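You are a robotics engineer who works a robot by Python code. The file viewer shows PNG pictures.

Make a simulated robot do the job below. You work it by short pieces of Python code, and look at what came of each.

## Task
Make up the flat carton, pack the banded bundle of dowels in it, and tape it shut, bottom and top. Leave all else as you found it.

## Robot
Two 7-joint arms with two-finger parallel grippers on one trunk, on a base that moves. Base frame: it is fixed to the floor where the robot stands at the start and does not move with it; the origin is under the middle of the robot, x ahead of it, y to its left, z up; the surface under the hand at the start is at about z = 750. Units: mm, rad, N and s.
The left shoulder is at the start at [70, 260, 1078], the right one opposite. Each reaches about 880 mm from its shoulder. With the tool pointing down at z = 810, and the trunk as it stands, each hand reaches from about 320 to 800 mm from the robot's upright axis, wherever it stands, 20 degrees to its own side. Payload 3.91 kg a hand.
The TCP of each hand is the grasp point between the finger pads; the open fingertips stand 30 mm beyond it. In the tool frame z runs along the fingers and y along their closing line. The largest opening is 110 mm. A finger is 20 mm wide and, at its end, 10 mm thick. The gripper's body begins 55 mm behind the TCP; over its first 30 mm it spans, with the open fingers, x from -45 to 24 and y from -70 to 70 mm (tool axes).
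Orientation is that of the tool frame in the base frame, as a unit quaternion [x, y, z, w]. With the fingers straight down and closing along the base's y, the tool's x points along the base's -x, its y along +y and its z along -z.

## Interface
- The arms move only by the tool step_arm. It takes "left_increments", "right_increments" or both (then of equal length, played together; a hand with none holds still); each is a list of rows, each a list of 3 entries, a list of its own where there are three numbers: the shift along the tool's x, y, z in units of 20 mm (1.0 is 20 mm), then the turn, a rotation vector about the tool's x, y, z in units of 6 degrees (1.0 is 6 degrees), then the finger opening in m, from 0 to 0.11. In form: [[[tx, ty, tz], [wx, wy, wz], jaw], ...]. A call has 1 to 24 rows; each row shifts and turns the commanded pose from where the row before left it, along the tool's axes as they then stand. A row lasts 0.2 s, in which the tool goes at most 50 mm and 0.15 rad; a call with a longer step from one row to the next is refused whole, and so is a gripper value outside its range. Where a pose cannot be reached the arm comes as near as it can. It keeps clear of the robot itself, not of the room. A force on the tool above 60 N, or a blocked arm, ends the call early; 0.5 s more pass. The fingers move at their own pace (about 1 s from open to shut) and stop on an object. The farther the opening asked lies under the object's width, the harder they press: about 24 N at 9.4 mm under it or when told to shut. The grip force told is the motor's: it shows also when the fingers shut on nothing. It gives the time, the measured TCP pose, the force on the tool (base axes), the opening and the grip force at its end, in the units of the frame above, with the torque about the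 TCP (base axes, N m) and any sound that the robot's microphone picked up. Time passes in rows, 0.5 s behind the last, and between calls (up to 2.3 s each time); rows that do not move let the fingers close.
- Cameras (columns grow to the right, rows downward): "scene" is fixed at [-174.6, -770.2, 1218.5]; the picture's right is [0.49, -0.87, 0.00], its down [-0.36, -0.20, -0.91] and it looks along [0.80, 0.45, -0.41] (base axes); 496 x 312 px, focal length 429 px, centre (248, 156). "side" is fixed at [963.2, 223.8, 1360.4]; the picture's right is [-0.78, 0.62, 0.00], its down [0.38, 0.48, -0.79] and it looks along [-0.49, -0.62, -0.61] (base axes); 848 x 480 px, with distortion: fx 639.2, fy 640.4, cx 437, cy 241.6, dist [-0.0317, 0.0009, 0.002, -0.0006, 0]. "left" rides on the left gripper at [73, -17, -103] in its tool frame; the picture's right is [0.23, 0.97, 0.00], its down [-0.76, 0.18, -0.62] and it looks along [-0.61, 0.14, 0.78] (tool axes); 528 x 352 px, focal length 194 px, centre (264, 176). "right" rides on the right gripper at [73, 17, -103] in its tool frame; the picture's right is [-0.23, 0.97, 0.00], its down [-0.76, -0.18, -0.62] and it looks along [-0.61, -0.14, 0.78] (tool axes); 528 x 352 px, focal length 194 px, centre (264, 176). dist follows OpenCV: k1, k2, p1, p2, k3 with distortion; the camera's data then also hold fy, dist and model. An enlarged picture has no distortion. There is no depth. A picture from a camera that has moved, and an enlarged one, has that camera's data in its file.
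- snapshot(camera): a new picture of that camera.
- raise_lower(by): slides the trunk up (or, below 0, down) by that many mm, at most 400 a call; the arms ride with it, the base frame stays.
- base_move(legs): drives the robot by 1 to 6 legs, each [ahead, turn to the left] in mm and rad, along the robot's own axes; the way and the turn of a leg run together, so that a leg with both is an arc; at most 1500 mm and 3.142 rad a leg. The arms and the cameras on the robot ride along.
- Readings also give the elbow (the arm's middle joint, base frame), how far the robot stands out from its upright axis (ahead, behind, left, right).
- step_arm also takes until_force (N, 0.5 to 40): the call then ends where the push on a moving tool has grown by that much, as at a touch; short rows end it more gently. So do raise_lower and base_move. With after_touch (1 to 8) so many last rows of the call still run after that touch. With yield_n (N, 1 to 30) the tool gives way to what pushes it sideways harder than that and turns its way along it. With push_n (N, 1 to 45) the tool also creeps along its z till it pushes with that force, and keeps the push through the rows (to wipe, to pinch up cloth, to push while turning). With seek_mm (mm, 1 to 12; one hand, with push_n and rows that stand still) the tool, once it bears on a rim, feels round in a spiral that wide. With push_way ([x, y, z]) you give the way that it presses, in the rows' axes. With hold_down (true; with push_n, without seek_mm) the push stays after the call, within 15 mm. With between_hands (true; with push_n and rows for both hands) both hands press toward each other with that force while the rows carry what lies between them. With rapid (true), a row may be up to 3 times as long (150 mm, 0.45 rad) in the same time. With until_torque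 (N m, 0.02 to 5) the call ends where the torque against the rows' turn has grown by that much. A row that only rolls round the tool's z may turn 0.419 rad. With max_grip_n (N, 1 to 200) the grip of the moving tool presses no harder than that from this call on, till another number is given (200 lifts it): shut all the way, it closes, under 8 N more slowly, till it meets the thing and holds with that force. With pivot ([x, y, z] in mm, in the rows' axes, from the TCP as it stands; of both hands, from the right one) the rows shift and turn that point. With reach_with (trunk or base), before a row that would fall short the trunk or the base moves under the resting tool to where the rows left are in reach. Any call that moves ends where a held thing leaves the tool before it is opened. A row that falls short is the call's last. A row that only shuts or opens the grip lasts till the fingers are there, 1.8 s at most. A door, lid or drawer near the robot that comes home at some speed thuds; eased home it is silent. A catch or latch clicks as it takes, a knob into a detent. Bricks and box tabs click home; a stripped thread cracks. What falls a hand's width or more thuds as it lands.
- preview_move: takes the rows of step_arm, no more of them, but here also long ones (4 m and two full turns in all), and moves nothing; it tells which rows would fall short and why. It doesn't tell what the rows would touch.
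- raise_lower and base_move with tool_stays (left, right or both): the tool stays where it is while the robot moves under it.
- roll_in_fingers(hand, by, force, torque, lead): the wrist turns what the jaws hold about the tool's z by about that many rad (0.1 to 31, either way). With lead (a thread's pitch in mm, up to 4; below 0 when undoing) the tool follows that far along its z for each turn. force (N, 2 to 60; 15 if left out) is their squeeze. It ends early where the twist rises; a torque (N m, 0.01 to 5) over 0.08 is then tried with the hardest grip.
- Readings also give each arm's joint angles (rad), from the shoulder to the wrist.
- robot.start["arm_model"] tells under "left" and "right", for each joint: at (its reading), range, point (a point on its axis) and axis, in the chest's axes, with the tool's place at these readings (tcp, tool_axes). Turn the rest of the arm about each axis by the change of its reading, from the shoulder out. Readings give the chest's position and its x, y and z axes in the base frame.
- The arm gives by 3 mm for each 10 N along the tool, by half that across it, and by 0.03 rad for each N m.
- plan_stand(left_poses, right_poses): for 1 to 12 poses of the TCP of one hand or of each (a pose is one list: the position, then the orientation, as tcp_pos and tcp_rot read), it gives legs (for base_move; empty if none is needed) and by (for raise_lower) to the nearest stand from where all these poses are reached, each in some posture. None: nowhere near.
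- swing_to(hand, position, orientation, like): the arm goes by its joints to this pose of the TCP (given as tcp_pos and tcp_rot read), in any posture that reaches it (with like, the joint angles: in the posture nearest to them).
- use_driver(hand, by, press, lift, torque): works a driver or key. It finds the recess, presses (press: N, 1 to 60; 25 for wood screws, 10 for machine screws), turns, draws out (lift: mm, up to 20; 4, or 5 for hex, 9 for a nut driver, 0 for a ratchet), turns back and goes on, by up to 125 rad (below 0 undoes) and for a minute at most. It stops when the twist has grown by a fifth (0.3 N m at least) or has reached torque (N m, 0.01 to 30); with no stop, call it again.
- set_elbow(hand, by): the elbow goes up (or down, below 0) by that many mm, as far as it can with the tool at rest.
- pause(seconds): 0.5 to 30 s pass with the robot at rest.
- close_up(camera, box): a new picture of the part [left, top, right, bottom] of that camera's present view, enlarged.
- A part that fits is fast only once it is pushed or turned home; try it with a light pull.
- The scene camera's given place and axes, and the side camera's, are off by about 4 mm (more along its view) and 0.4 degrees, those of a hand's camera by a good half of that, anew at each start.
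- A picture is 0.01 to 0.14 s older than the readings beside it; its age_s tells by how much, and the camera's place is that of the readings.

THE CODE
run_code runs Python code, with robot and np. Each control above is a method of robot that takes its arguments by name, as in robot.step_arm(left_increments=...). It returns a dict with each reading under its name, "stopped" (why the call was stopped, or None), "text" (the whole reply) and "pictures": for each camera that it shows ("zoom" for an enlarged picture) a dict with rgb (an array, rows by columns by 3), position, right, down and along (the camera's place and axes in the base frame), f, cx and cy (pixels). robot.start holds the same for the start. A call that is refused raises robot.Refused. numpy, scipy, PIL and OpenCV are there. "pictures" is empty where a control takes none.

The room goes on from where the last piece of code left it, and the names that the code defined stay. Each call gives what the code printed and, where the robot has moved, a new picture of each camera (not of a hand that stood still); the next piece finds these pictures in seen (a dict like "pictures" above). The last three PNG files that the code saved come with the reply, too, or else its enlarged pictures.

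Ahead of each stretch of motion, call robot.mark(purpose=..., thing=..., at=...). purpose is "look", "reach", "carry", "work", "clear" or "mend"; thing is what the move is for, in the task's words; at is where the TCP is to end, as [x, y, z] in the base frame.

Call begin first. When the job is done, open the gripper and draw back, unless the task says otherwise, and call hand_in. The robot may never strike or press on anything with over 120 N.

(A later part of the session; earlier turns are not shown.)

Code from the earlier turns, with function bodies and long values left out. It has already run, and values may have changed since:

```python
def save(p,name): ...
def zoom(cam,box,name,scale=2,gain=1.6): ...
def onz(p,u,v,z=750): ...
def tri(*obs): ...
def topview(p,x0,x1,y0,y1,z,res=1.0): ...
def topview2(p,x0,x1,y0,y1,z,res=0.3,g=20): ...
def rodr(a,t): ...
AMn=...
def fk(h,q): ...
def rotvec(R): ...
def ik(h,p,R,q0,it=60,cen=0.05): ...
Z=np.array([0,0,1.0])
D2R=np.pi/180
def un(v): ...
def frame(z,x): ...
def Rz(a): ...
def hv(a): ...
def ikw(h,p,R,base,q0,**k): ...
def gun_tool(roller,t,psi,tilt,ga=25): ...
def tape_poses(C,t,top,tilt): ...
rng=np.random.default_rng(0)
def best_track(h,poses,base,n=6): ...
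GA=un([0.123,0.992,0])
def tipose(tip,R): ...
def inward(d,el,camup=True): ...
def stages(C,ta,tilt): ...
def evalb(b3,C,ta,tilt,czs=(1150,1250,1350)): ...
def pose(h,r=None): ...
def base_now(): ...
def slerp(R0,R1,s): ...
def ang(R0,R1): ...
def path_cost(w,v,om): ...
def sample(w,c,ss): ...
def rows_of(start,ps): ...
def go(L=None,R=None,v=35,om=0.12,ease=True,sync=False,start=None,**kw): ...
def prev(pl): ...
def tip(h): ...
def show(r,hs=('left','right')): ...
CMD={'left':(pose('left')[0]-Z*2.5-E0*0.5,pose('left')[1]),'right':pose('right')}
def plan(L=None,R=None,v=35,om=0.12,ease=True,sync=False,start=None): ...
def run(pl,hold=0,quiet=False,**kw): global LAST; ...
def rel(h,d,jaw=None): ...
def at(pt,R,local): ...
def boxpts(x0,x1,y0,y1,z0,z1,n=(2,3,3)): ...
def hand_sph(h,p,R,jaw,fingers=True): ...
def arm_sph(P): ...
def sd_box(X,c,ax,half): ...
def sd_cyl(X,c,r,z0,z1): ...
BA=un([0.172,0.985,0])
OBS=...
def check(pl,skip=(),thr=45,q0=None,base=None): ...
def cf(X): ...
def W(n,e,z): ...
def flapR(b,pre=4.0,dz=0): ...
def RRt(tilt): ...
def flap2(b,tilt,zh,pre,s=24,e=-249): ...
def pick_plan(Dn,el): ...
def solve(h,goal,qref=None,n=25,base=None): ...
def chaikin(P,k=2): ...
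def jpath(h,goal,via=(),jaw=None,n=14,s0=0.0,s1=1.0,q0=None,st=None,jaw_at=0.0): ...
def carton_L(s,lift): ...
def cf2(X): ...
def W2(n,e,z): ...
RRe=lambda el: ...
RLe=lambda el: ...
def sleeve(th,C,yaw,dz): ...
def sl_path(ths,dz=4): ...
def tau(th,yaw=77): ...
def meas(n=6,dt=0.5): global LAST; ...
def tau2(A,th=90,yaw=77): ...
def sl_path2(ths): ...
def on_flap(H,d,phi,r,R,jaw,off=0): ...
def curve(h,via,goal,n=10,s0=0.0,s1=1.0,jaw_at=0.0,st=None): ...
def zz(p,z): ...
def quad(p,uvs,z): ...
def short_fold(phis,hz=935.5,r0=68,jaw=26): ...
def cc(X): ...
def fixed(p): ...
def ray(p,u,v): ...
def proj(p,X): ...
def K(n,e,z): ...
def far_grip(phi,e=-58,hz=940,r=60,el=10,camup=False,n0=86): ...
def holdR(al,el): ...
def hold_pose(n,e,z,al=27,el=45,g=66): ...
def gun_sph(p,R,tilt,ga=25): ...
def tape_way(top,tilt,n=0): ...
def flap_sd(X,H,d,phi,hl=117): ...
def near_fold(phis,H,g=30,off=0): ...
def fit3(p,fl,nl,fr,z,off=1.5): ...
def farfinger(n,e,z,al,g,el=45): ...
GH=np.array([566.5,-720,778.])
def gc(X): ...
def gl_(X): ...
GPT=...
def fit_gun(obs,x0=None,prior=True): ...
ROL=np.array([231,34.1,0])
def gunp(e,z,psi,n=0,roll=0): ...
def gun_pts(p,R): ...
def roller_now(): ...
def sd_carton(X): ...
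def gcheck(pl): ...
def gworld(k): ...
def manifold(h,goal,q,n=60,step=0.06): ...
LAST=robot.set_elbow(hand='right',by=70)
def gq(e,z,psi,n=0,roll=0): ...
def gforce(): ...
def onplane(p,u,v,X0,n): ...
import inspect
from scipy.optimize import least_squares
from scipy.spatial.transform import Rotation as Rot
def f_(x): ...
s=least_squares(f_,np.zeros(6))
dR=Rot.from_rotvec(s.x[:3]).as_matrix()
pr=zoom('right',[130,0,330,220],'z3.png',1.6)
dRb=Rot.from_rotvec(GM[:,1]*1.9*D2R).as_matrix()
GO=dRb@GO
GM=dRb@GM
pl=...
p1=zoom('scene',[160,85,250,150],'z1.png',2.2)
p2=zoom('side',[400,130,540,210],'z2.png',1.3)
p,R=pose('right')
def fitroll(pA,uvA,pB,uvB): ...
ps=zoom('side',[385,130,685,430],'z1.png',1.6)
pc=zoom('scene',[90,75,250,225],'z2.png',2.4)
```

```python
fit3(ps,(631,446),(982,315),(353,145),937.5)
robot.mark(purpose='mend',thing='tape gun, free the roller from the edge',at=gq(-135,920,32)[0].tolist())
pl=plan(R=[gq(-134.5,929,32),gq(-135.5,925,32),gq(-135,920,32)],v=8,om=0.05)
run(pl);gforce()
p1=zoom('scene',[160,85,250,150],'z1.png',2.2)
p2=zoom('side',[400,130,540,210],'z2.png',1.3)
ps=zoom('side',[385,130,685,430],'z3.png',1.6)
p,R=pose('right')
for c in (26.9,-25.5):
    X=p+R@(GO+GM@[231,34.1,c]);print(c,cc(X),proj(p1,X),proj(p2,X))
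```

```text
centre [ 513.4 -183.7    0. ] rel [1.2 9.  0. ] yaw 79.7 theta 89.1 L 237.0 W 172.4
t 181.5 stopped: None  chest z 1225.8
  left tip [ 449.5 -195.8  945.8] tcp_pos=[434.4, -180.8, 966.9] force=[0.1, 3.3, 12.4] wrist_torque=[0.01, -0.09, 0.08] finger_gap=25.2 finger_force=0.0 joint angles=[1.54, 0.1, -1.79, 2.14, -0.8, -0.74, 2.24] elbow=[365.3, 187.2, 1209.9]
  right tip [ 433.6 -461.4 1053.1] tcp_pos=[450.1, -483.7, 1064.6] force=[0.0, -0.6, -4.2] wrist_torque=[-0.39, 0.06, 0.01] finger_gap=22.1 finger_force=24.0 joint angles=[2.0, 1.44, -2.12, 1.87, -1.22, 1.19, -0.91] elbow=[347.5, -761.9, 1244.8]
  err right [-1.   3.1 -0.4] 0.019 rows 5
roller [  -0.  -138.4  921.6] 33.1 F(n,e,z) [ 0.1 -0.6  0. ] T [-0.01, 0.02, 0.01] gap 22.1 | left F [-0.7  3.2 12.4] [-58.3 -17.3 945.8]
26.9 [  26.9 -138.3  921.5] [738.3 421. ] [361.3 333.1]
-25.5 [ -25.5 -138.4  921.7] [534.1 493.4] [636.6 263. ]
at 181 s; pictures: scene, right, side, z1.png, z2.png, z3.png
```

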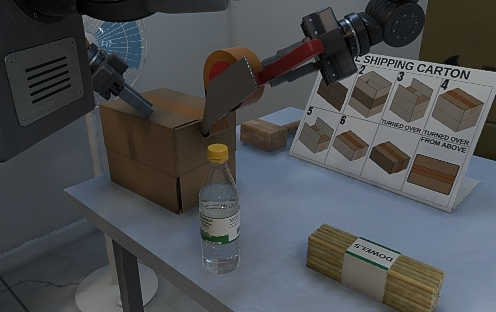

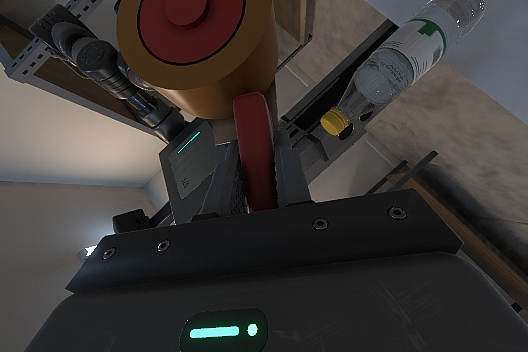

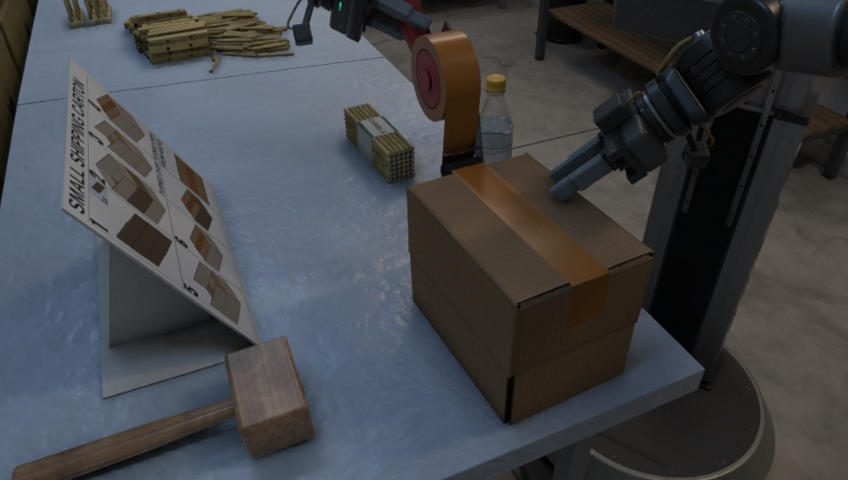

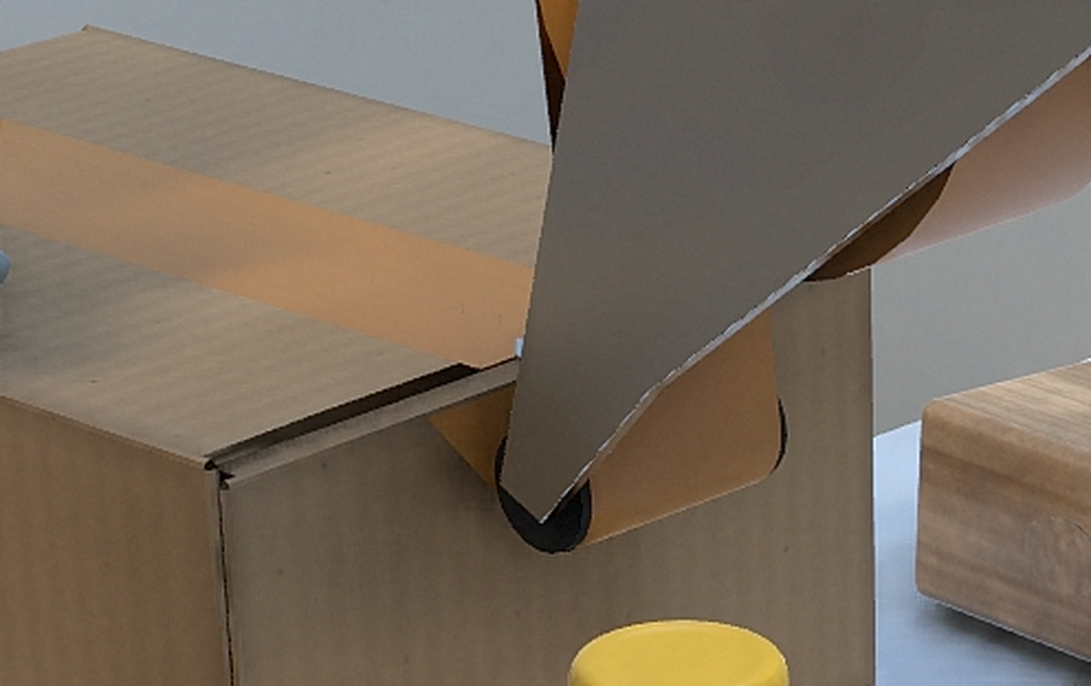

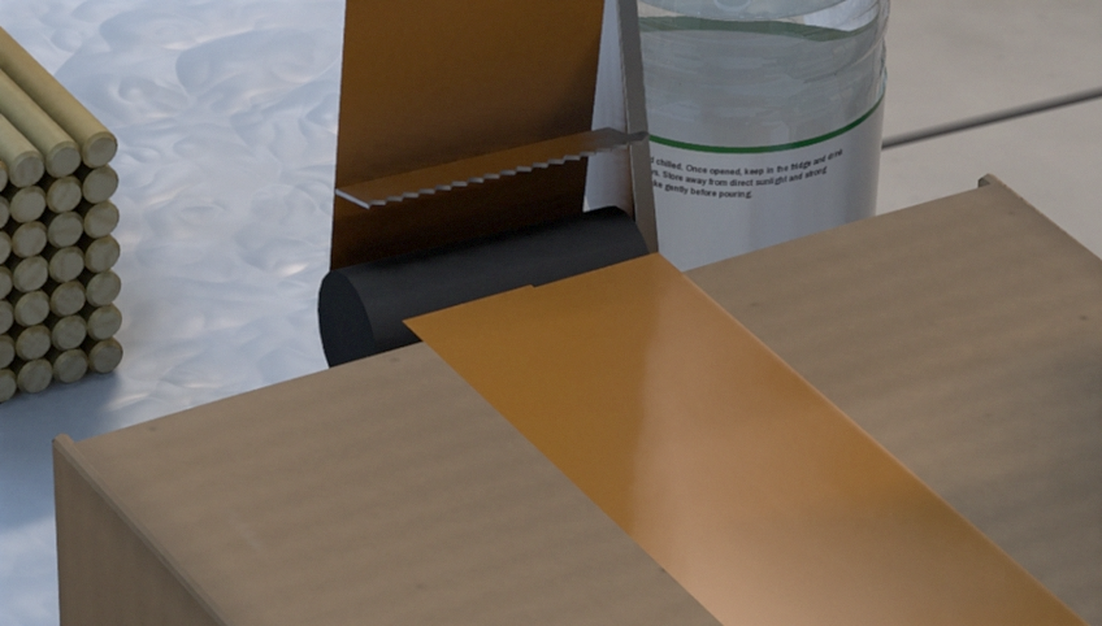

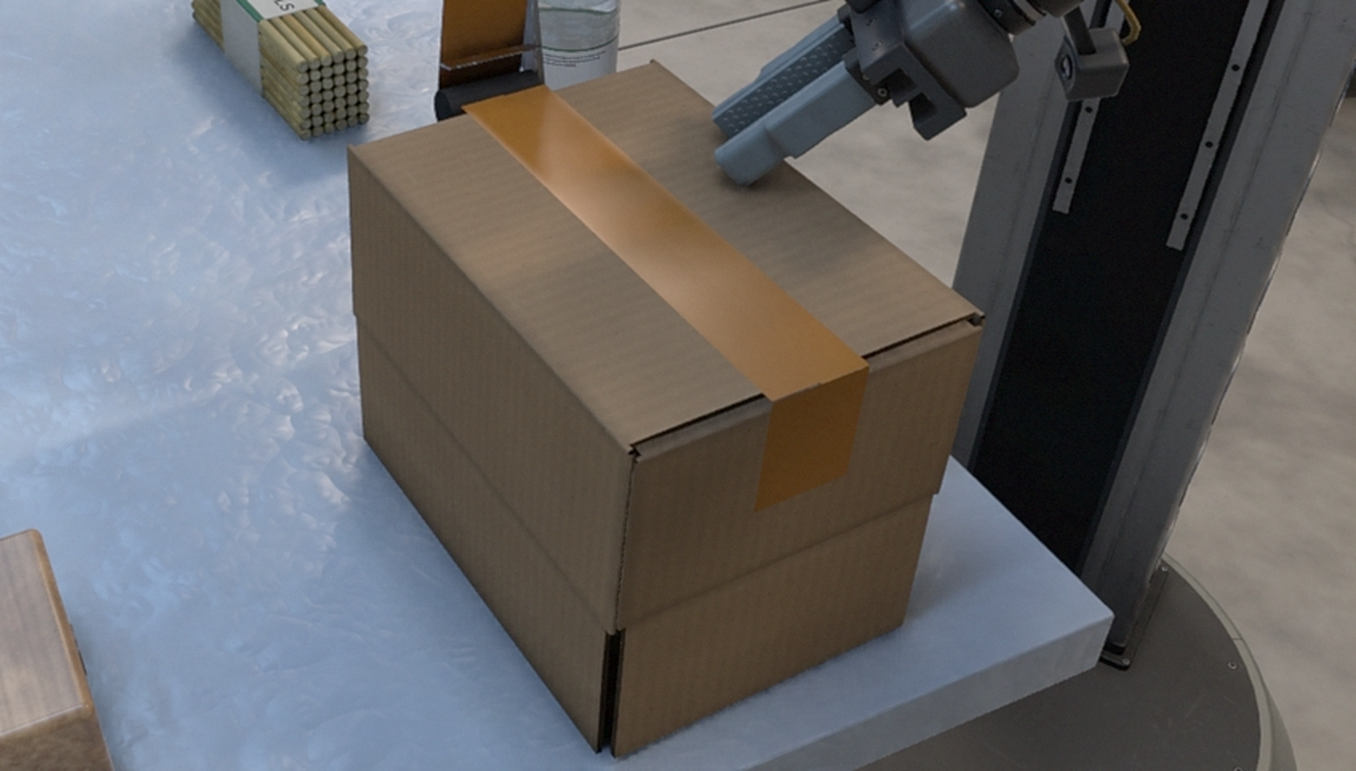

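```python
x=fitroll(p2,[347+4,325-13],p1,[543,492-4])
ctr,yaw=fit3(ps,(632,449),(983,316),(352,148),937)
nr=tri((p1,211,464),(p2,988,178))[0];fr=onz(p2,58,438,nr[2]);print(cc(nr),cc(fr),np.arctan2(*(fr-nr)[[1,0]])/D2R+90)
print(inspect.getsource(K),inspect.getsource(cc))
C=ctr.copy();E=hv(79.7);N=np.cross(E,Z)
print(cc(nr),cc(fr),'tape edges',cc(onz(p2,403,320,940)),cc(onz(p2,658,253,940)),roller_now())
```

```text
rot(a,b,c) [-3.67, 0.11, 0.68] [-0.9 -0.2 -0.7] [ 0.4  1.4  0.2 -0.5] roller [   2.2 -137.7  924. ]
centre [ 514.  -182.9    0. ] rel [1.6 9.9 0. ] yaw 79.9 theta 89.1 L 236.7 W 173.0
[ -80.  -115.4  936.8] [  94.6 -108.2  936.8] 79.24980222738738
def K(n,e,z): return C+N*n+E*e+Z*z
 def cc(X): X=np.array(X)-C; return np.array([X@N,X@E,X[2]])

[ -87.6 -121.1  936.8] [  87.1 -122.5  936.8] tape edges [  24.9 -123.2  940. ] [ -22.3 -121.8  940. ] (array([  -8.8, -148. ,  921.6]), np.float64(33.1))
at 181 s; pictures: none, as the robot has not moved
```

```python
robot.mark(purpose='work',thing='tape down the second end wall',at=gq(-126,880,32,n=-1)[0].tolist())
pl=plan(R=[gq(-133,922,32,n=-1),gq(-125,922,32,n=-1)],v=4,om=0.05,ease=False)
run(pl,until_force=4.5);gforce()
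p1=zoom('scene',[160,85,250,150],'z1.png',2.2)
p,R=pose('right')
X=p+R@(GO+GM@[231,34.1,-25.5]);print(cc(X),proj(p1,X))
```

```text
t 183.4 stopped: stopped in row 7 (right hand): the force on the tool changed by as much as was asked; the commanded pose now lies on the row's line, as far along as the tool got {'heard': 'rip'} chest z 1225.2
  left tip [ 450.  -195.8  946.2] tcp_pos=[434.9, -180.9, 967.4] force=[-0.2, 0.9, 0.6] wrist_torque=[0.02, 0.01, 0.02] finger_gap=26.1 finger_force=0.0 joint angles=[1.55, 0.1, -1.79, 2.15, -0.8, -0.74, 2.25] elbow=[358.9, 188.1, 1211.2]
  right tip [ 453.1 -454.4 1055.3] tcp_pos=[470.7, -475.8, 1066.9] force=[0.0, -1.5, -3.8] wrist_torque=[-0.62, 0.06, 0.04] finger_gap=22.1 finger_force=23.8 joint angles=[1.98, 1.34, -2.13, 1.79, -1.25, 1.23, -0.99] elbow=[375.4, -747.1, 1256.1]
  err right [ 0.6 -5.7 -0.1] 0.026 rows 7
roller [   1.9 -137.7  922.8] 33.5 F(n,e,z) [ 0.3 -1.5  0.5] T [-0.24, 0.0, 0.04] gap 22.1 | left F [-0.4  0.8  0.6] [-60.6 -24.1 946.2]
[ -23.6 -137.8  922.9] [540.1 459.8]
at 183 s; pictures: scene, right, side, z1.png
```

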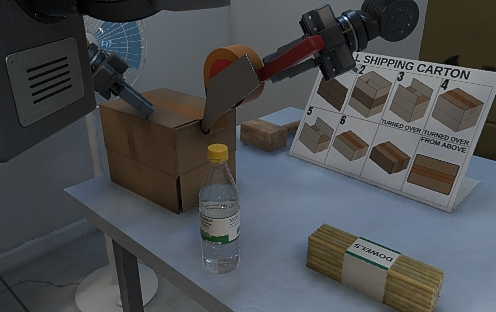

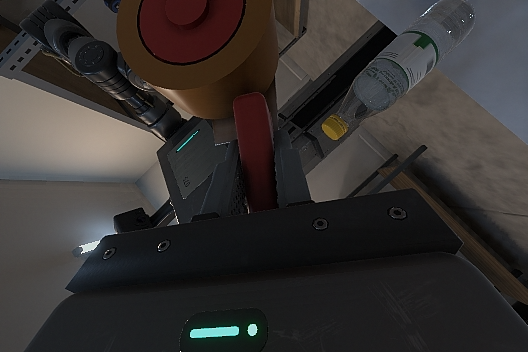

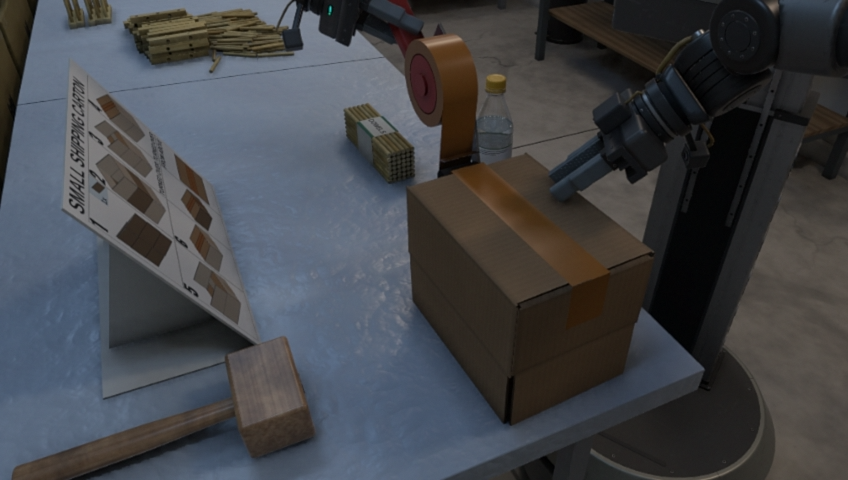

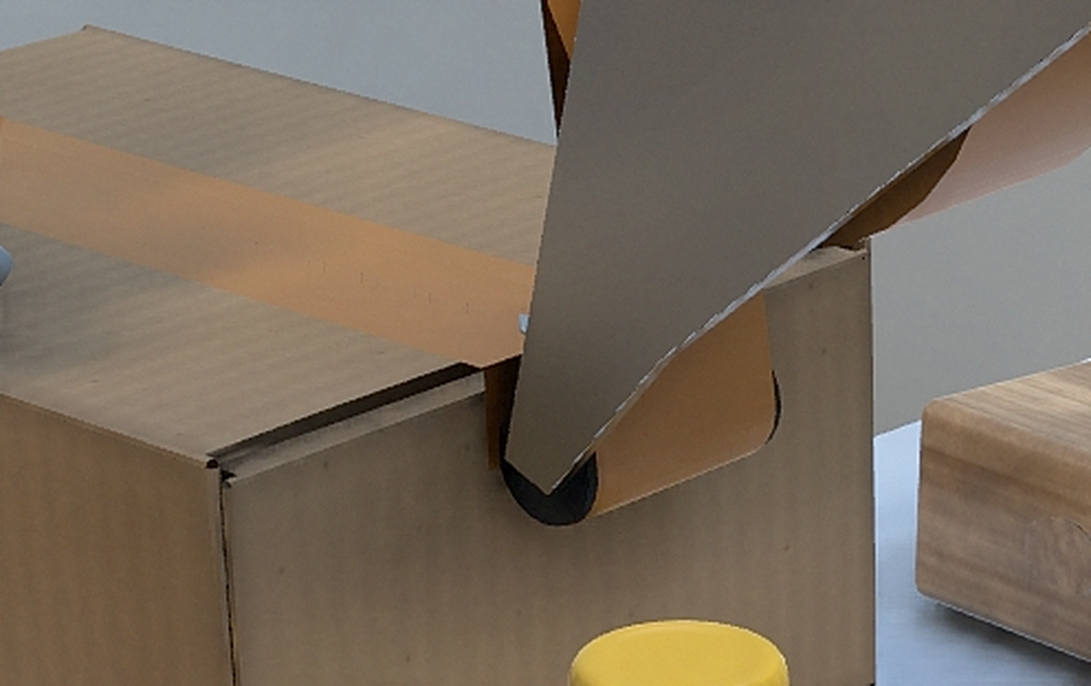

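```python
CMD['left']=pose('left');CMD['right']=pose('right')
pL,RL=CMD['left'];pR,RR=CMD['right']
pl=plan(L=[(pL-Z*2.6,RL),(pL-Z*2.6,RL),(pL-Z*2.6,RL)],R=[(pR+E*0.6,RR),(pR+E*2.6-Z*3,RR),(pR+E*2.8-Z*48,RR)],v=9,om=0.05,sync=True)
run(pl);gforce()
p1=zoom('scene',[150,85,260,175],'z1.png',2.2)
p2=zoom('side',[390,60,570,220],'z2.png',1.2)
```

```text
t 185.1 stopped: None {'heard': 'rip'} chest z 1225.4
  left tip [ 449.8 -195.2  945.2] tcp_pos=[434.6, -180.2, 966.3] force=[-0.2, 2.5, 7.2] wrist_torque=[-0.02, -0.03, 0.0] finger_gap=26.1 finger_force=0.2 joint angles=[1.54, 0.11, -1.79, 2.15, -0.8, -0.74, 2.24] elbow=[363.1, 185.2, 1207.0]
  right tip [ 452.6 -451.9 1008.3] tcp_pos=[470.2, -473.2, 1020.1] force=[-0.7, -5.9, -4.7] wrist_torque=[-1.12, 0.18, 0.14] finger_gap=22.3 finger_force=23.6 joint angles=[1.85, 1.31, -2.15, 1.76, -1.14, 1.18, -1.01] elbow=[391.0, -738.4, 1244.5]
  err left [-0.3  0.7  1.5] 0.005 rows 7
  err right [-1.  -0.2  1.2] 0.009 rows 7
roller [   1.3 -136.5  874.6] 34.0 F(n,e,z) [ 0.4 -5.9 -0.5] T [-0.76, 0.03, 0.14] gap 22.3 | left F [-0.6  2.4  7.2] [-61.  -23.6 945.2]
at 185 s; pictures: scene, right, side, z1.png, z2.png
```

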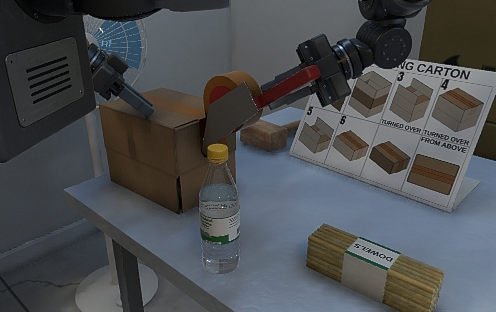

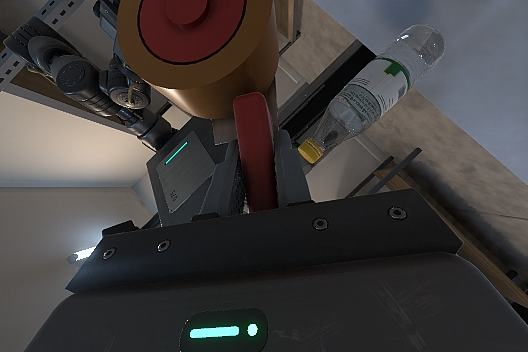

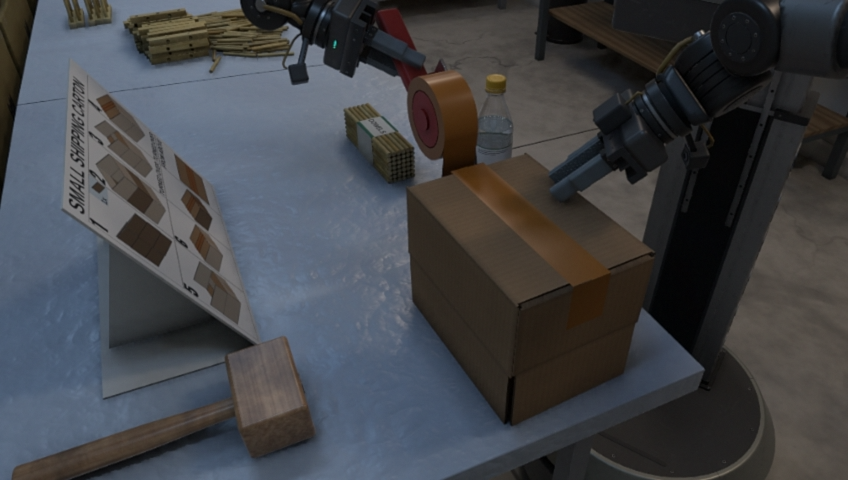

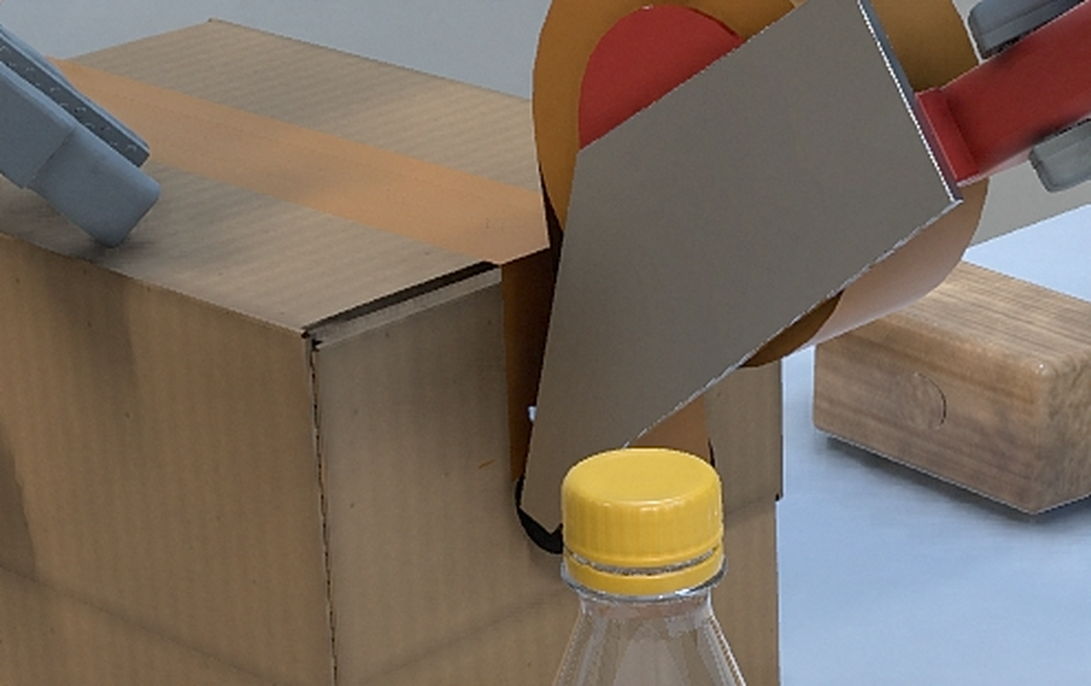

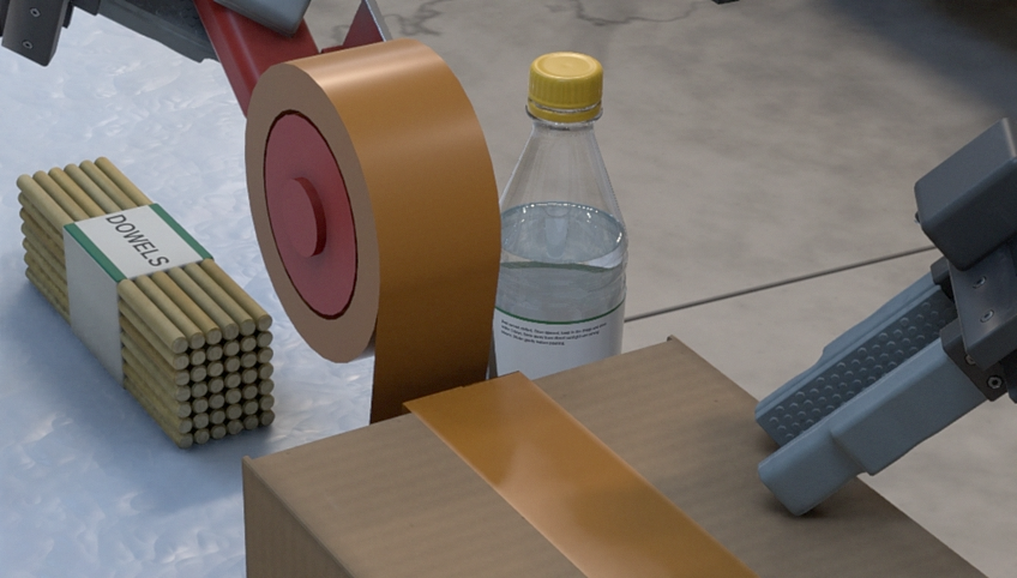

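```python
def gtilt(dpsi,d=(0,0,0),about='roller',st=None):
    p,R=st or CMD['right'];X=p+R@(GO+GM@(GPT[about]*[1,1,0]));Q=rodr(N,-dpsi*D2R)
    return X+Q@(p-X)+np.array(d),Q@R
g=gtilt(19);a=g[1]@GM[:,0];print(np.arctan2(-a[2],a@E)/D2R)
robot.mark(purpose='work',thing='cut the tape with the blade of the gun',at=g[0].tolist())
pl=plan(R=[gtilt(k) for k in (5,10,15,19)],v=15,om=0.06)
gcheck(pl)
if np.arctan2(-a[2],a@E)/D2R>45:
    run(pl);gforce()
    p1=zoom('scene',[150,85,260,175],'z1.png',2.2)
    p2=zoom('side',[390,60,570,220],'z2.png',1.2)
```

```text
52.454093560897086
gun clear {'carton': (-2, 6)}
t 186.9 stopped: None {'heard': 'snap'} chest z 1225.4
  left tip [ 448.8 -196.6  946.1] tcp_pos=[433.6, -181.5, 967.1] force=[0.8, -0.5, 7.6] wrist_torque=[-0.04, -0.06, 0.03] finger_gap=26.7 finger_force=0.0 joint angles=[1.54, 0.1, -1.79, 2.15, -0.8, -0.74, 2.24] elbow=[362.7, 186.5, 1205.6]
  right tip [ 460.8 -403.8 1045.9] tcp_pos=[479.2, -420.7, 1062.5] force=[-0.7, -4.1, -2.6] wrist_torque=[-0.58, 0.07, -0.02] finger_gap=22.4 finger_force=24.0 joint angles=[1.93, 1.18, -2.01, 1.87, -1.19, 1.06, -0.56] elbow=[422.0, -707.8, 1272.3]
  err right [-1.9 -2.3 -0.1] 0.011 rows 7
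roller [   0.6 -135.4  875.9] 51.8 F(n,e,z) [ 0.  -4.2  1.6] T [-0.28, 0.02, -0.02] gap 22.4 | left F [ 0.9 -0.3  7.6] [-61.7 -25.1 946.1]
at 187 s; pictures: scene, right, side, z1.png, z2.png
```

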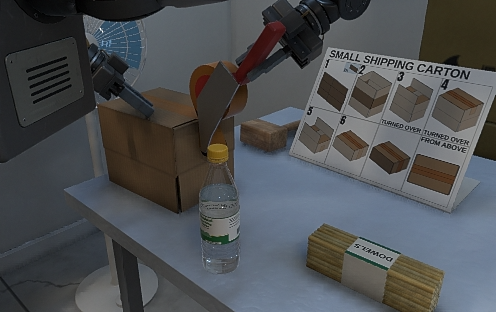

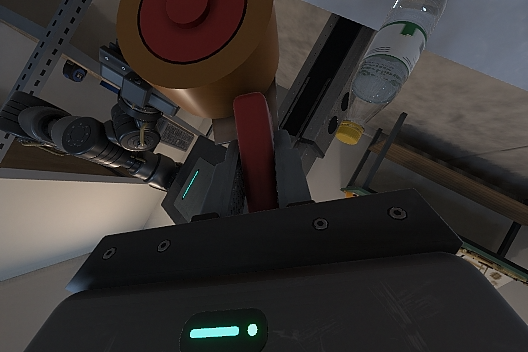

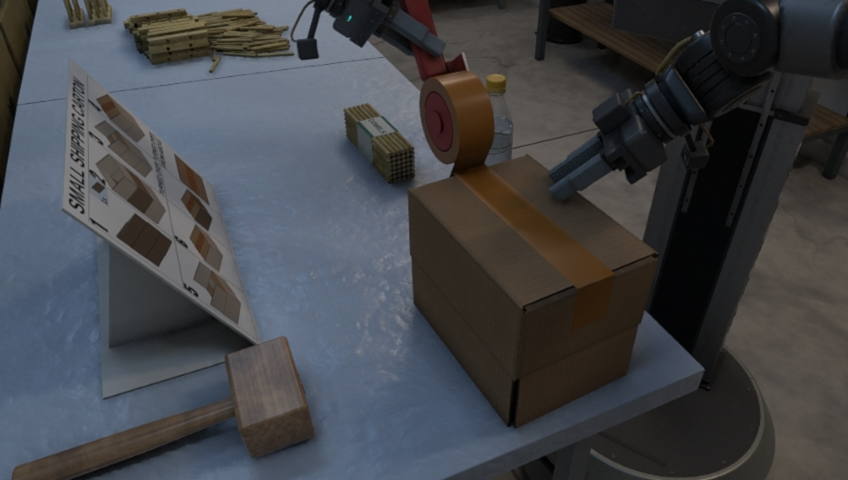

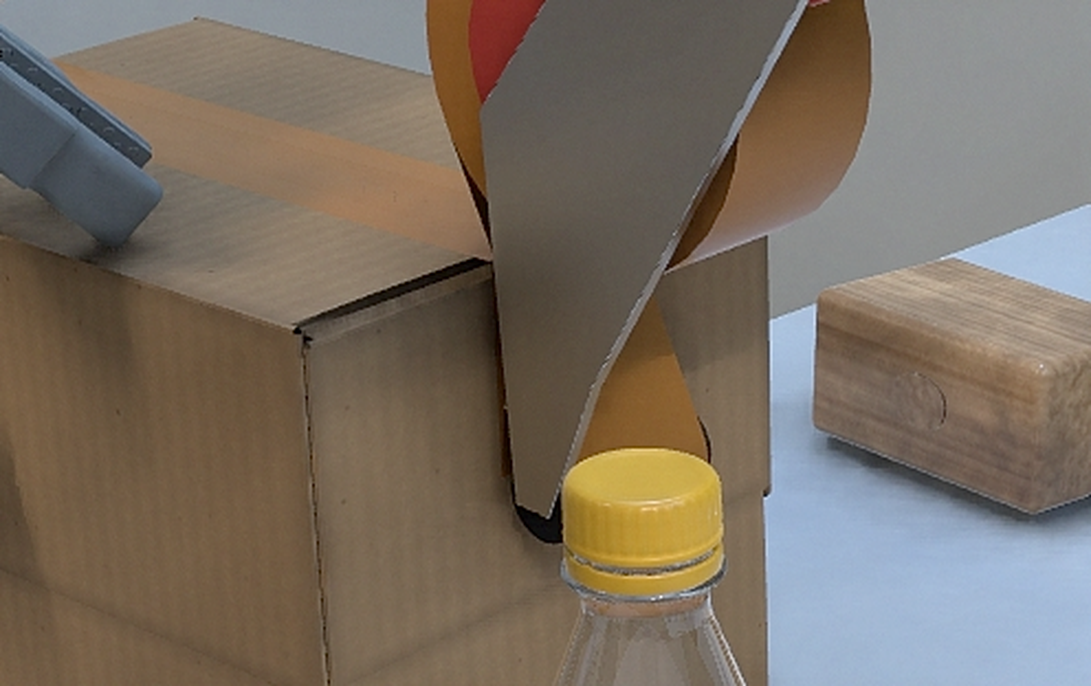

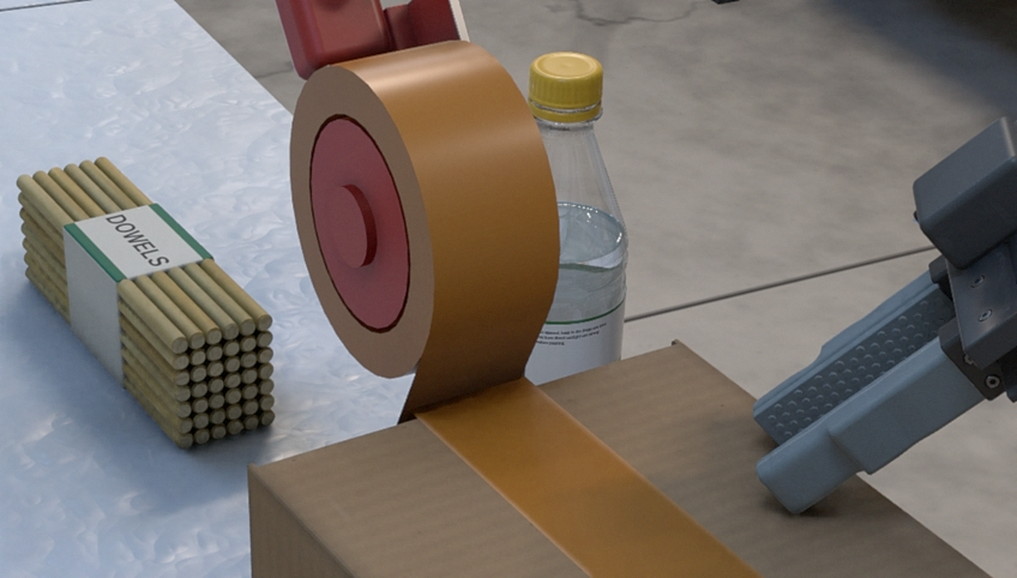

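```python
print(np.round(AMn['left']['rng'],2).tolist());print(np.round(AMn['right']['rng'],2).tolist())
pc_,Rc_,P_,A_=fk('left',np.array(LAST['left_joint angles']));print((P_-pc_)@Rc_)
def coneR(h,beta,th,camout=True,E_=None):
    E_=E if E_ is None else E_;N_=np.cross(E_,Z);w=-E_ if h=='left' else E_
    r=N_*np.cos(th*D2R)-Z*np.sin(th*D2R);z=w*np.cos(beta*D2R)+r*np.sin(beta*D2R);x=r*np.cos(beta*D2R)-w*np.sin(beta*D2R)
    return frame(z,x if camout else -x)
base=base_now()
for h in ('left','right'):
  for (dn,zc) in ((0,875),(0,920),(70,920)):
    print(h,dn,zc)
    for beta in (30,45,60,75):
        s=''
        for th in range(-45,181,15):
            R=coneR(h,beta,th);p=K(dn,122.5 if h=='left' else -122.5,zc)-30*R[:,2];best=99
            for i in range(5):
                q0=np.array([rng.uniform(.5,2),rng.uniform(0,1.4),rng.uniform(-2,-.5),rng.uniform(.8,2),rng.uniform(-1,1),rng.uniform(-1,1),rng.uniform(-2.5,2.5)])
                q,ep,er,P=ikw(h,p,R,base,q0);best=min(best,ep+300*er)
                if best<1:break
            s+=f'{th:4d}' if best<1 else '   .'
        print('  ',beta,s)
```

```text
[[-1.15, 2.97], [-0.4, 2.57], [-2.57, 2.57], [0.03, 2.51], [-1.47, 1.47], [-2.01, 2.01], [-3.0, 3.0]]
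[[-1.15, 2.97], [-0.4, 2.57], [-2.57, 2.57], [0.03, 2.51], [-1.47, 1.47], [-2.01, 2.01], [-3.0, 3.0]]
[[ 103.3 -162.3 -474.5]
 [ 148.3 -128.8 -520.3]
 [ 121.7  -23.3 -488.1]
 [  44.8  211.7 -388.1]
 [ -32.2   41.2 -247.3]
 [   0.     0.1 -190. ]
 [   0.1    0.  -135. ]]
left 0 875
   30  -45 -30 -15   0  15  30  45  60  75  90 105 120   .   .   .   .
   45  -45 -30 -15   0  15  30  45  60  75  90 105 120   .   .   .   .
   60  -45 -30 -15   0  15  30  45  60  75  90 105   .   .   .   .   .
   75  -45 -30 -15   0  15  30  45  60  75  90 105 120   .   .   .   .
left 0 920
   30  -45 -30 -15   0  15  30  45  60  75  90 105 120 135   .   .   .
   45  -45 -30 -15   0  15  30  45  60  75  90 105 120   .   .   .   .
   60  -45 -30 -15   0  15  30  45  60  75  90 105   .   .   .   .   .
   75  -45 -30 -15   0  15  30  45  60  75  90 105   .   .   .   .   .
left 70 920
   30  -45 -30 -15   0  15  30  45  60  75  90   .   .   .   .   .   .
   45  -45 -30 -15   0  15  30  45  60  75  90 105   .   .   .   .   .
   60  -45 -30 -15   0  15  30  45  60  75  90   .   .   .   .   .   .
   75  -45 -30 -15   0  15  30  45  60  75  90   .   .   .   .   .   .
right 0 875
   30  -45 -30 -15   0  15  30  45  60  75  90 105 120 135 150 165 180
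   45  -45 -30 -15   0  15  30  45  60  75  90 105 120 135 150 165 180
   60  -45 -30 -15   0  15  30   .   .  75  90 105 120 135 150   . 180
   75  -45 -30 -15   0  15  30   .   .  75  90 105 120 135 150 165 180
right 0 920
   30  -45 -30 -15   0  15  30  45  60  75  90 105 120 135 150 165 180
   45  -45 -30 -15   0  15   .   .   .  75  90 105 120 135 150 165 180
   60  -45 -30 -15   0  15   .   .   .  75  90 105 120 135 150 165 180
   75  -45 -30 -15   0  15   .   .   .  75  90 105 120 135 150 165 180
right 70 920
   30  -45 -30 -15   0  15  30  45  60  75  90 105 120 135 150 165 180
   45  -45 -30 -15   0  15  30  45  60  75  90 105 120 135 150 165 180
   60  -45 -30 -15   0  15  30  45  60  75  90 105 120 135 150 165 180
   75  -45 -30 -15   0  15  30  45  60  75  90 105 120 135 150 165   .
at 187 s; pictures: none, as the robot has not moved
```

```python
ps=zoom('side',[385,130,685,430],'z3.png',1.6)
def sqR(h,rho,beta=0):
    w=-E if h=='left' else E
    return frame(w,Z*np.cos(rho*D2R)+N*np.sin(rho*D2R))   # rho: camera from up toward +N
def gun_rest(dz=0,GH_=None):
    a=np.array([GA[0],GA[1],0.]);a=un(a);M=np.column_stack([a,np.cross(a,Z),Z]);R=M@GM.T
    return (GH if GH_ is None else GH_)+Z*dz-R@GO,R
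print(np.linalg.det(GM),gun_rest())
qd=solve('right',gun_rest());print('down',np.round(qd,2).tolist())
for h,qr in (('right',qd),('left',None)):
    for rho in (-180,-90,0,90):
        g=tipose(K(0,122.5 if h=='left' else -122.5,858),sqR(h,rho));q=solve(h,g,qr)
        print(h,rho,None if q is None else (np.round(q,2).tolist(),ikw(h,*g,base_now(),q)[3][3]))
BC=np.array([388,-676,0.]);BA3=np.array([BA[0],BA[1],0.])
for sg in (1,-1):
    g=(BC+Z*797,frame(-Z,sg*BA3));q=solve('right',g,qd);print('bundle',sg,np.round(q,2).tolist())
    g=(K(0,0,803),frame(-Z,sg*E));q=solve('right',g,q);print(' in',sg,np.round(q,2).tolist())
```

```text
-0.9999999999999998 (array([ 570. , -700.8,  784.7]), array([[ 0.1,  1. ,  0.1],
       [ 0.7, -0.1,  0.7],
       [ 0.7,  0. , -0.7]]))
down [1.0, 1.31, -2.01, 0.95, -0.13, 1.1, -2.49]
right -180 ([0.73, 1.11, -1.91, 1.78, 0.71, 0.56, 0.94], array([ 373.1, -710.4, 1072.9]))
right -90 ([-0.18, 0.61, 0.07, 1.76, -0.94, 0.51, 1.93], array([ 204.6, -651.5,  917.4]))
right 0 ([0.75, 1.11, -1.94, 1.78, 0.73, 0.56, -2.2], array([ 376.3, -708.7, 1074.4]))
right 90 ([0.68, 1.12, -1.83, 1.79, 0.66, 0.57, -0.65], array([ 367.7, -713.1, 1070.6]))
left -180 ([1.06, 0.07, -1.84, 0.45, -0.11, 1.61, 0.88], array([ 318.5,  156.4, 1033.3]))
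left -90 ([1.05, 0.07, -1.84, 0.45, 0.01, 1.61, 2.56], array([ 318. ,  157.2, 1032.9]))
left 0 ([1.05, 0.07, -1.84, 0.45, -0.01, 1.61, -2.17], array([ 315.4,  158.4, 1029.3]))
left 90 ([1.07, 0.06, -1.84, 0.44, -0.13, 1.61, -0.71], array([ 319.1,  156. , 1034. ]))
bundle 1 [0.91, 1.67, -1.73, 2.06, -0.79, -0.29, -2.4]
 in 1 [1.48, 0.26, -2.02, 1.67, -1.1, -0.14, -1.25]
bundle -1 [1.06, 1.67, -1.86, 2.06, -0.82, -0.29, 0.74]
 in -1 [1.43, 0.28, -1.94, 1.66, -1.18, -0.17, 1.86]
at 187 s; pictures: z3.png
```

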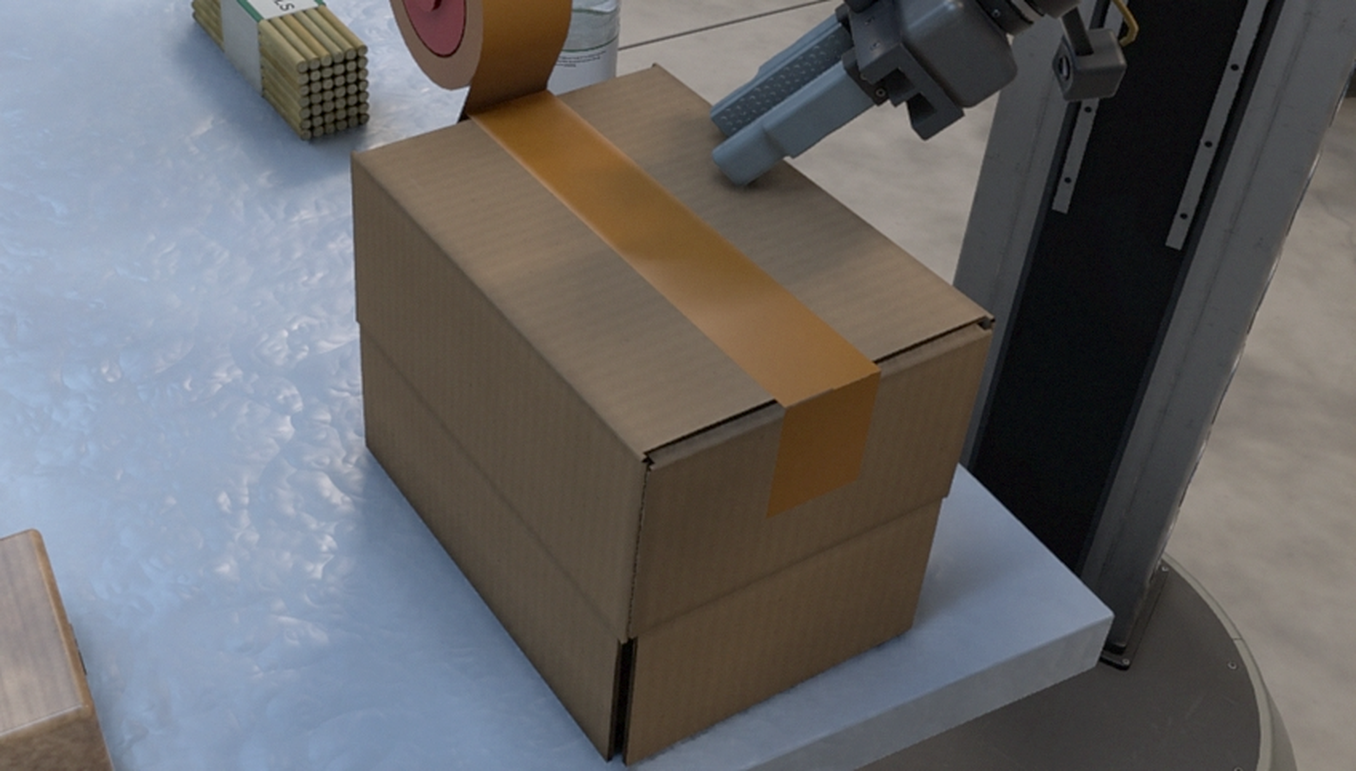

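```python
ctr,yaw=fit3(ps,(647,457),(994,319),(356,155),937)
C=ctr.copy();E=hv(yaw-0.2);N=np.cross(E,Z);C_ud,yaw_ud=C.copy(),yaw-0.2
def setframe(c,y):
    global C,E,N
    C=np.array([c[0],c[1],0.]);E=hv(y);N=np.cross(E,Z)
def keyeval(cz,c,y):
    setframe(c,y);b=(*base_now()[:3],cz);T=855
    ks={'R sq end':('right',tipose(K(0,-122.5,835),sqR('right',235))),'L sq end':('left',tipose(K(0,122.5,835),sqR('left',280))),
        'bundle':('right',(BC+Z*797,frame(-Z,-BA3))),'bundle up':('right',(K(0,-100,1010),frame(-Z,-E))),'in':('right',(K(0,0,803),frame(-Z,-E))),
        'L hold':('left',tipose(K(-42,0,838),inward(N,90,False))),'L f0':('left',tipose(K(-30,70,918),inward(N,90,False))),
        'fg0':('right',far_grip(0,-140,T)),'fg76':('right',far_grip(76,-58,T)),'fgout':('right',far_grip(80,-140,T)),
        'g1':('right',gq(140,T-45,88)),'g2':('right',gq(118,T+8,86)),'g3':('right',gq(0,T+8,78)),'g4':('right',gq(-130,T,33)),'g5':('right',gq(-130,T-66,33)),'rest':('right',gun_rest())}
    out=[]
    for k,(h,g) in ks.items():
        q=solve(h,g,[1.4,1.2,-1.9,1.8,-0.5,0.8,0] if h=='right' else [1.2,0.2,-1.8,1.5,0,0,2],n=8,base=b)
        if q is None: out.append(k+' NONE');continue
        P=ikw(h,*g,b,q)[3];a,ra=arm_sph(P);hs,rh=hand_sph(h,*g,20);X=np.vstack([a,hs]);r=np.r_[ra,rh]
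        m=AMn[h];mar=np.minimum(q-m['rng'][:,0],m['rng'][:,1]-q)[:6].min()
        out.append(f"{k} m{mar:.2f} b{(OBS['bottle'](X)-r).min():.0f}")
    print(cz,c,y,' | '.join(out))
for cz in (1226,1150):
    for c,y in (((510,-190),80),((510,-190),86),((505,-175),90)):
        keyeval(cz,c,y)
setframe(C_ud,yaw_ud)
```

```text
centre [ 514.1 -177.8    0. ] rel [-0.8  5.   0. ] yaw 80.8 theta 89.1 L 236.7 W 173.1
1226 (510, -190) 80 R sq end m0.80 b18 | L sq end NONE | bundle m0.46 b166 | bundle up m0.25 b188 | in m0.41 b178 | L hold m0.08 b206 | L f0 m0.23 b290 | fg0 m0.59 b144 | fg76 m0.63 b40 | fgout m0.67 b71 | g1 m0.19 b219 | g2 m0.30 b226 | g3 m0.42 b223 | g4 m0.31 b110 | g5 m0.36 b98 | rest m0.44 b195
1226 (510, -190) 86 R sq end m0.77 b45 | L sq end m0.60 b384 | bundle m0.46 b166 | bundle up m0.29 b190 | in m0.42 b173 | L hold m0.07 b202 | L f0 m0.15 b284 | fg0 m0.59 b171 | fg76 m0.70 b65 | fgout m0.72 b98 | g1 m0.15 b221 | g2 m0.24 b228 | g3 m0.31 b224 | g4 m0.13 b140 | g5 m0.15 b127 | rest m0.38 b195
1226 (505, -175) 90 R sq end m0.53 b58 | L sq end m0.73 b391 | bundle m0.46 b166 | bundle up m0.23 b199 | in m0.40 b179 | L hold m0.11 b210 | L f0 m0.19 b292 | fg0 m0.75 b179 | fg76 m0.74 b72 | fgout m0.75 b108 | g1 m0.10 b222 | g2 m0.21 b228 | g3 m0.30 b225 | g4 m0.09 b152 | g5 m0.10 b139 | rest m0.66 b194
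1150 (510, -190) 80 R sq end m0.56 b18 | L sq end m0.62 b389 | bundle m0.27 b165 | bundle up m0.30 b165 | in m0.35 b125 | L hold m0.09 b206 | L f0 m0.20 b290 | fg0 m0.55 b143 | fg76 m0.41 b47 | fgout m0.44 b71 | g1 m0.20 b157 | g2 m0.23 b163 | g3 m0.49 b161 | g4 m0.14 b110 | g5 m0.29 b98 | rest m0.48 b148
1150 (510, -190) 86 R sq end m0.66 b45 | L sq end m0.76 b384 | bundle m0.27 b165 | bundle up m0.33 b165 | in m0.39 b128 | L hold m0.09 b202 | L f0 m0.17 b284 | fg0 m0.53 b138 | fg76 m0.49 b71 | fgout m0.52 b98 | g1 m0.17 b158 | g2 m0.22 b164 | g3 m0.24 b162 | g4 m0.06 b140 | g5 m0.13 b127 | rest m0.21 b150
1150 (505, -175) 90 R sq end m0.70 b58 | L sq end m0.85 b391 | bundle m0.27 b165 | bundle up m0.33 b165 | in m0.28 b122 | L hold m0.04 b210 | L f0 m0.06 b292 | fg0 m0.63 b132 | fg76 m0.53 b78 | fgout m0.58 b111 | g1 m0.16 b159 | g2 m0.20 b164 | g3 m0.25 b165 | g4 m0.25 b152 | g5 m0.05 b139 | rest m0.18 b150
at 187 s; pictures: none, as the robot has not moved
```

```python
robot.mark(purpose='carry',thing='tape gun back to its place',at=gun_rest()[0].tolist())
go(R=[rel('right',-E*20),gtilt(-5,-E*60+Z*5+N*10)],v=25);gforce()
p1=zoom('scene',[150,40,330,190],'z1.png',2.4)
p2=zoom('side',[330,0,570,220],'z2.png',1.5)
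pr=zoom('right',[130,0,330,220],'z3.png',1.6)
print(proj(pr,gworld('hub')),proj(p2,gworld('hub')),proj(p2,gworld('roller')),proj(p1,gworld('plate')))
```

```text
t 188.3 stopped: None  chest z 1226.4
  left tip [ 448.8 -196.2  946.1] tcp_pos=[433.6, -181.1, 967.1] force=[-0.2, -0.8, 7.9] wrist_torque=[-0.11, -0.07, -0.02] finger_gap=26.7 finger_force=0.0 joint angles=[1.53, 0.11, -1.79, 2.14, -0.79, -0.74, 2.23] elbow=[363.1, 185.6, 1206.7]
  right tip [ 458.8 -477.  1043.2] tcp_pos=[476.9, -495.4, 1058.5] force=[-0.2, -0.7, -4.2] wrist_torque=[-0.35, 0.02, 0.0] finger_gap=22.3 finger_force=24.5 joint angles=[2.09, 1.24, -2.28, 1.73, -1.4, 1.16, -1.02] elbow=[400.4, -726.3, 1282.3]
  err right [-1.7 -0.4  0.6] 0.016 rows 5
roller [   9.8 -197.7  882.3] 46.5 F(n,e,z) [-0.1 -0.7  0. ] T [-0.02, 0.01, 0.0] gap 22.3 | left F [-0.1 -0.8  7.9] [-61.4 -28.7 946.1]
[319.3  23.6] [486.8 329.7] [528.3 612.3] [688.3 117.2]
at 188 s; pictures: scene, right, side, z1.png, z2.png, z3.png
```

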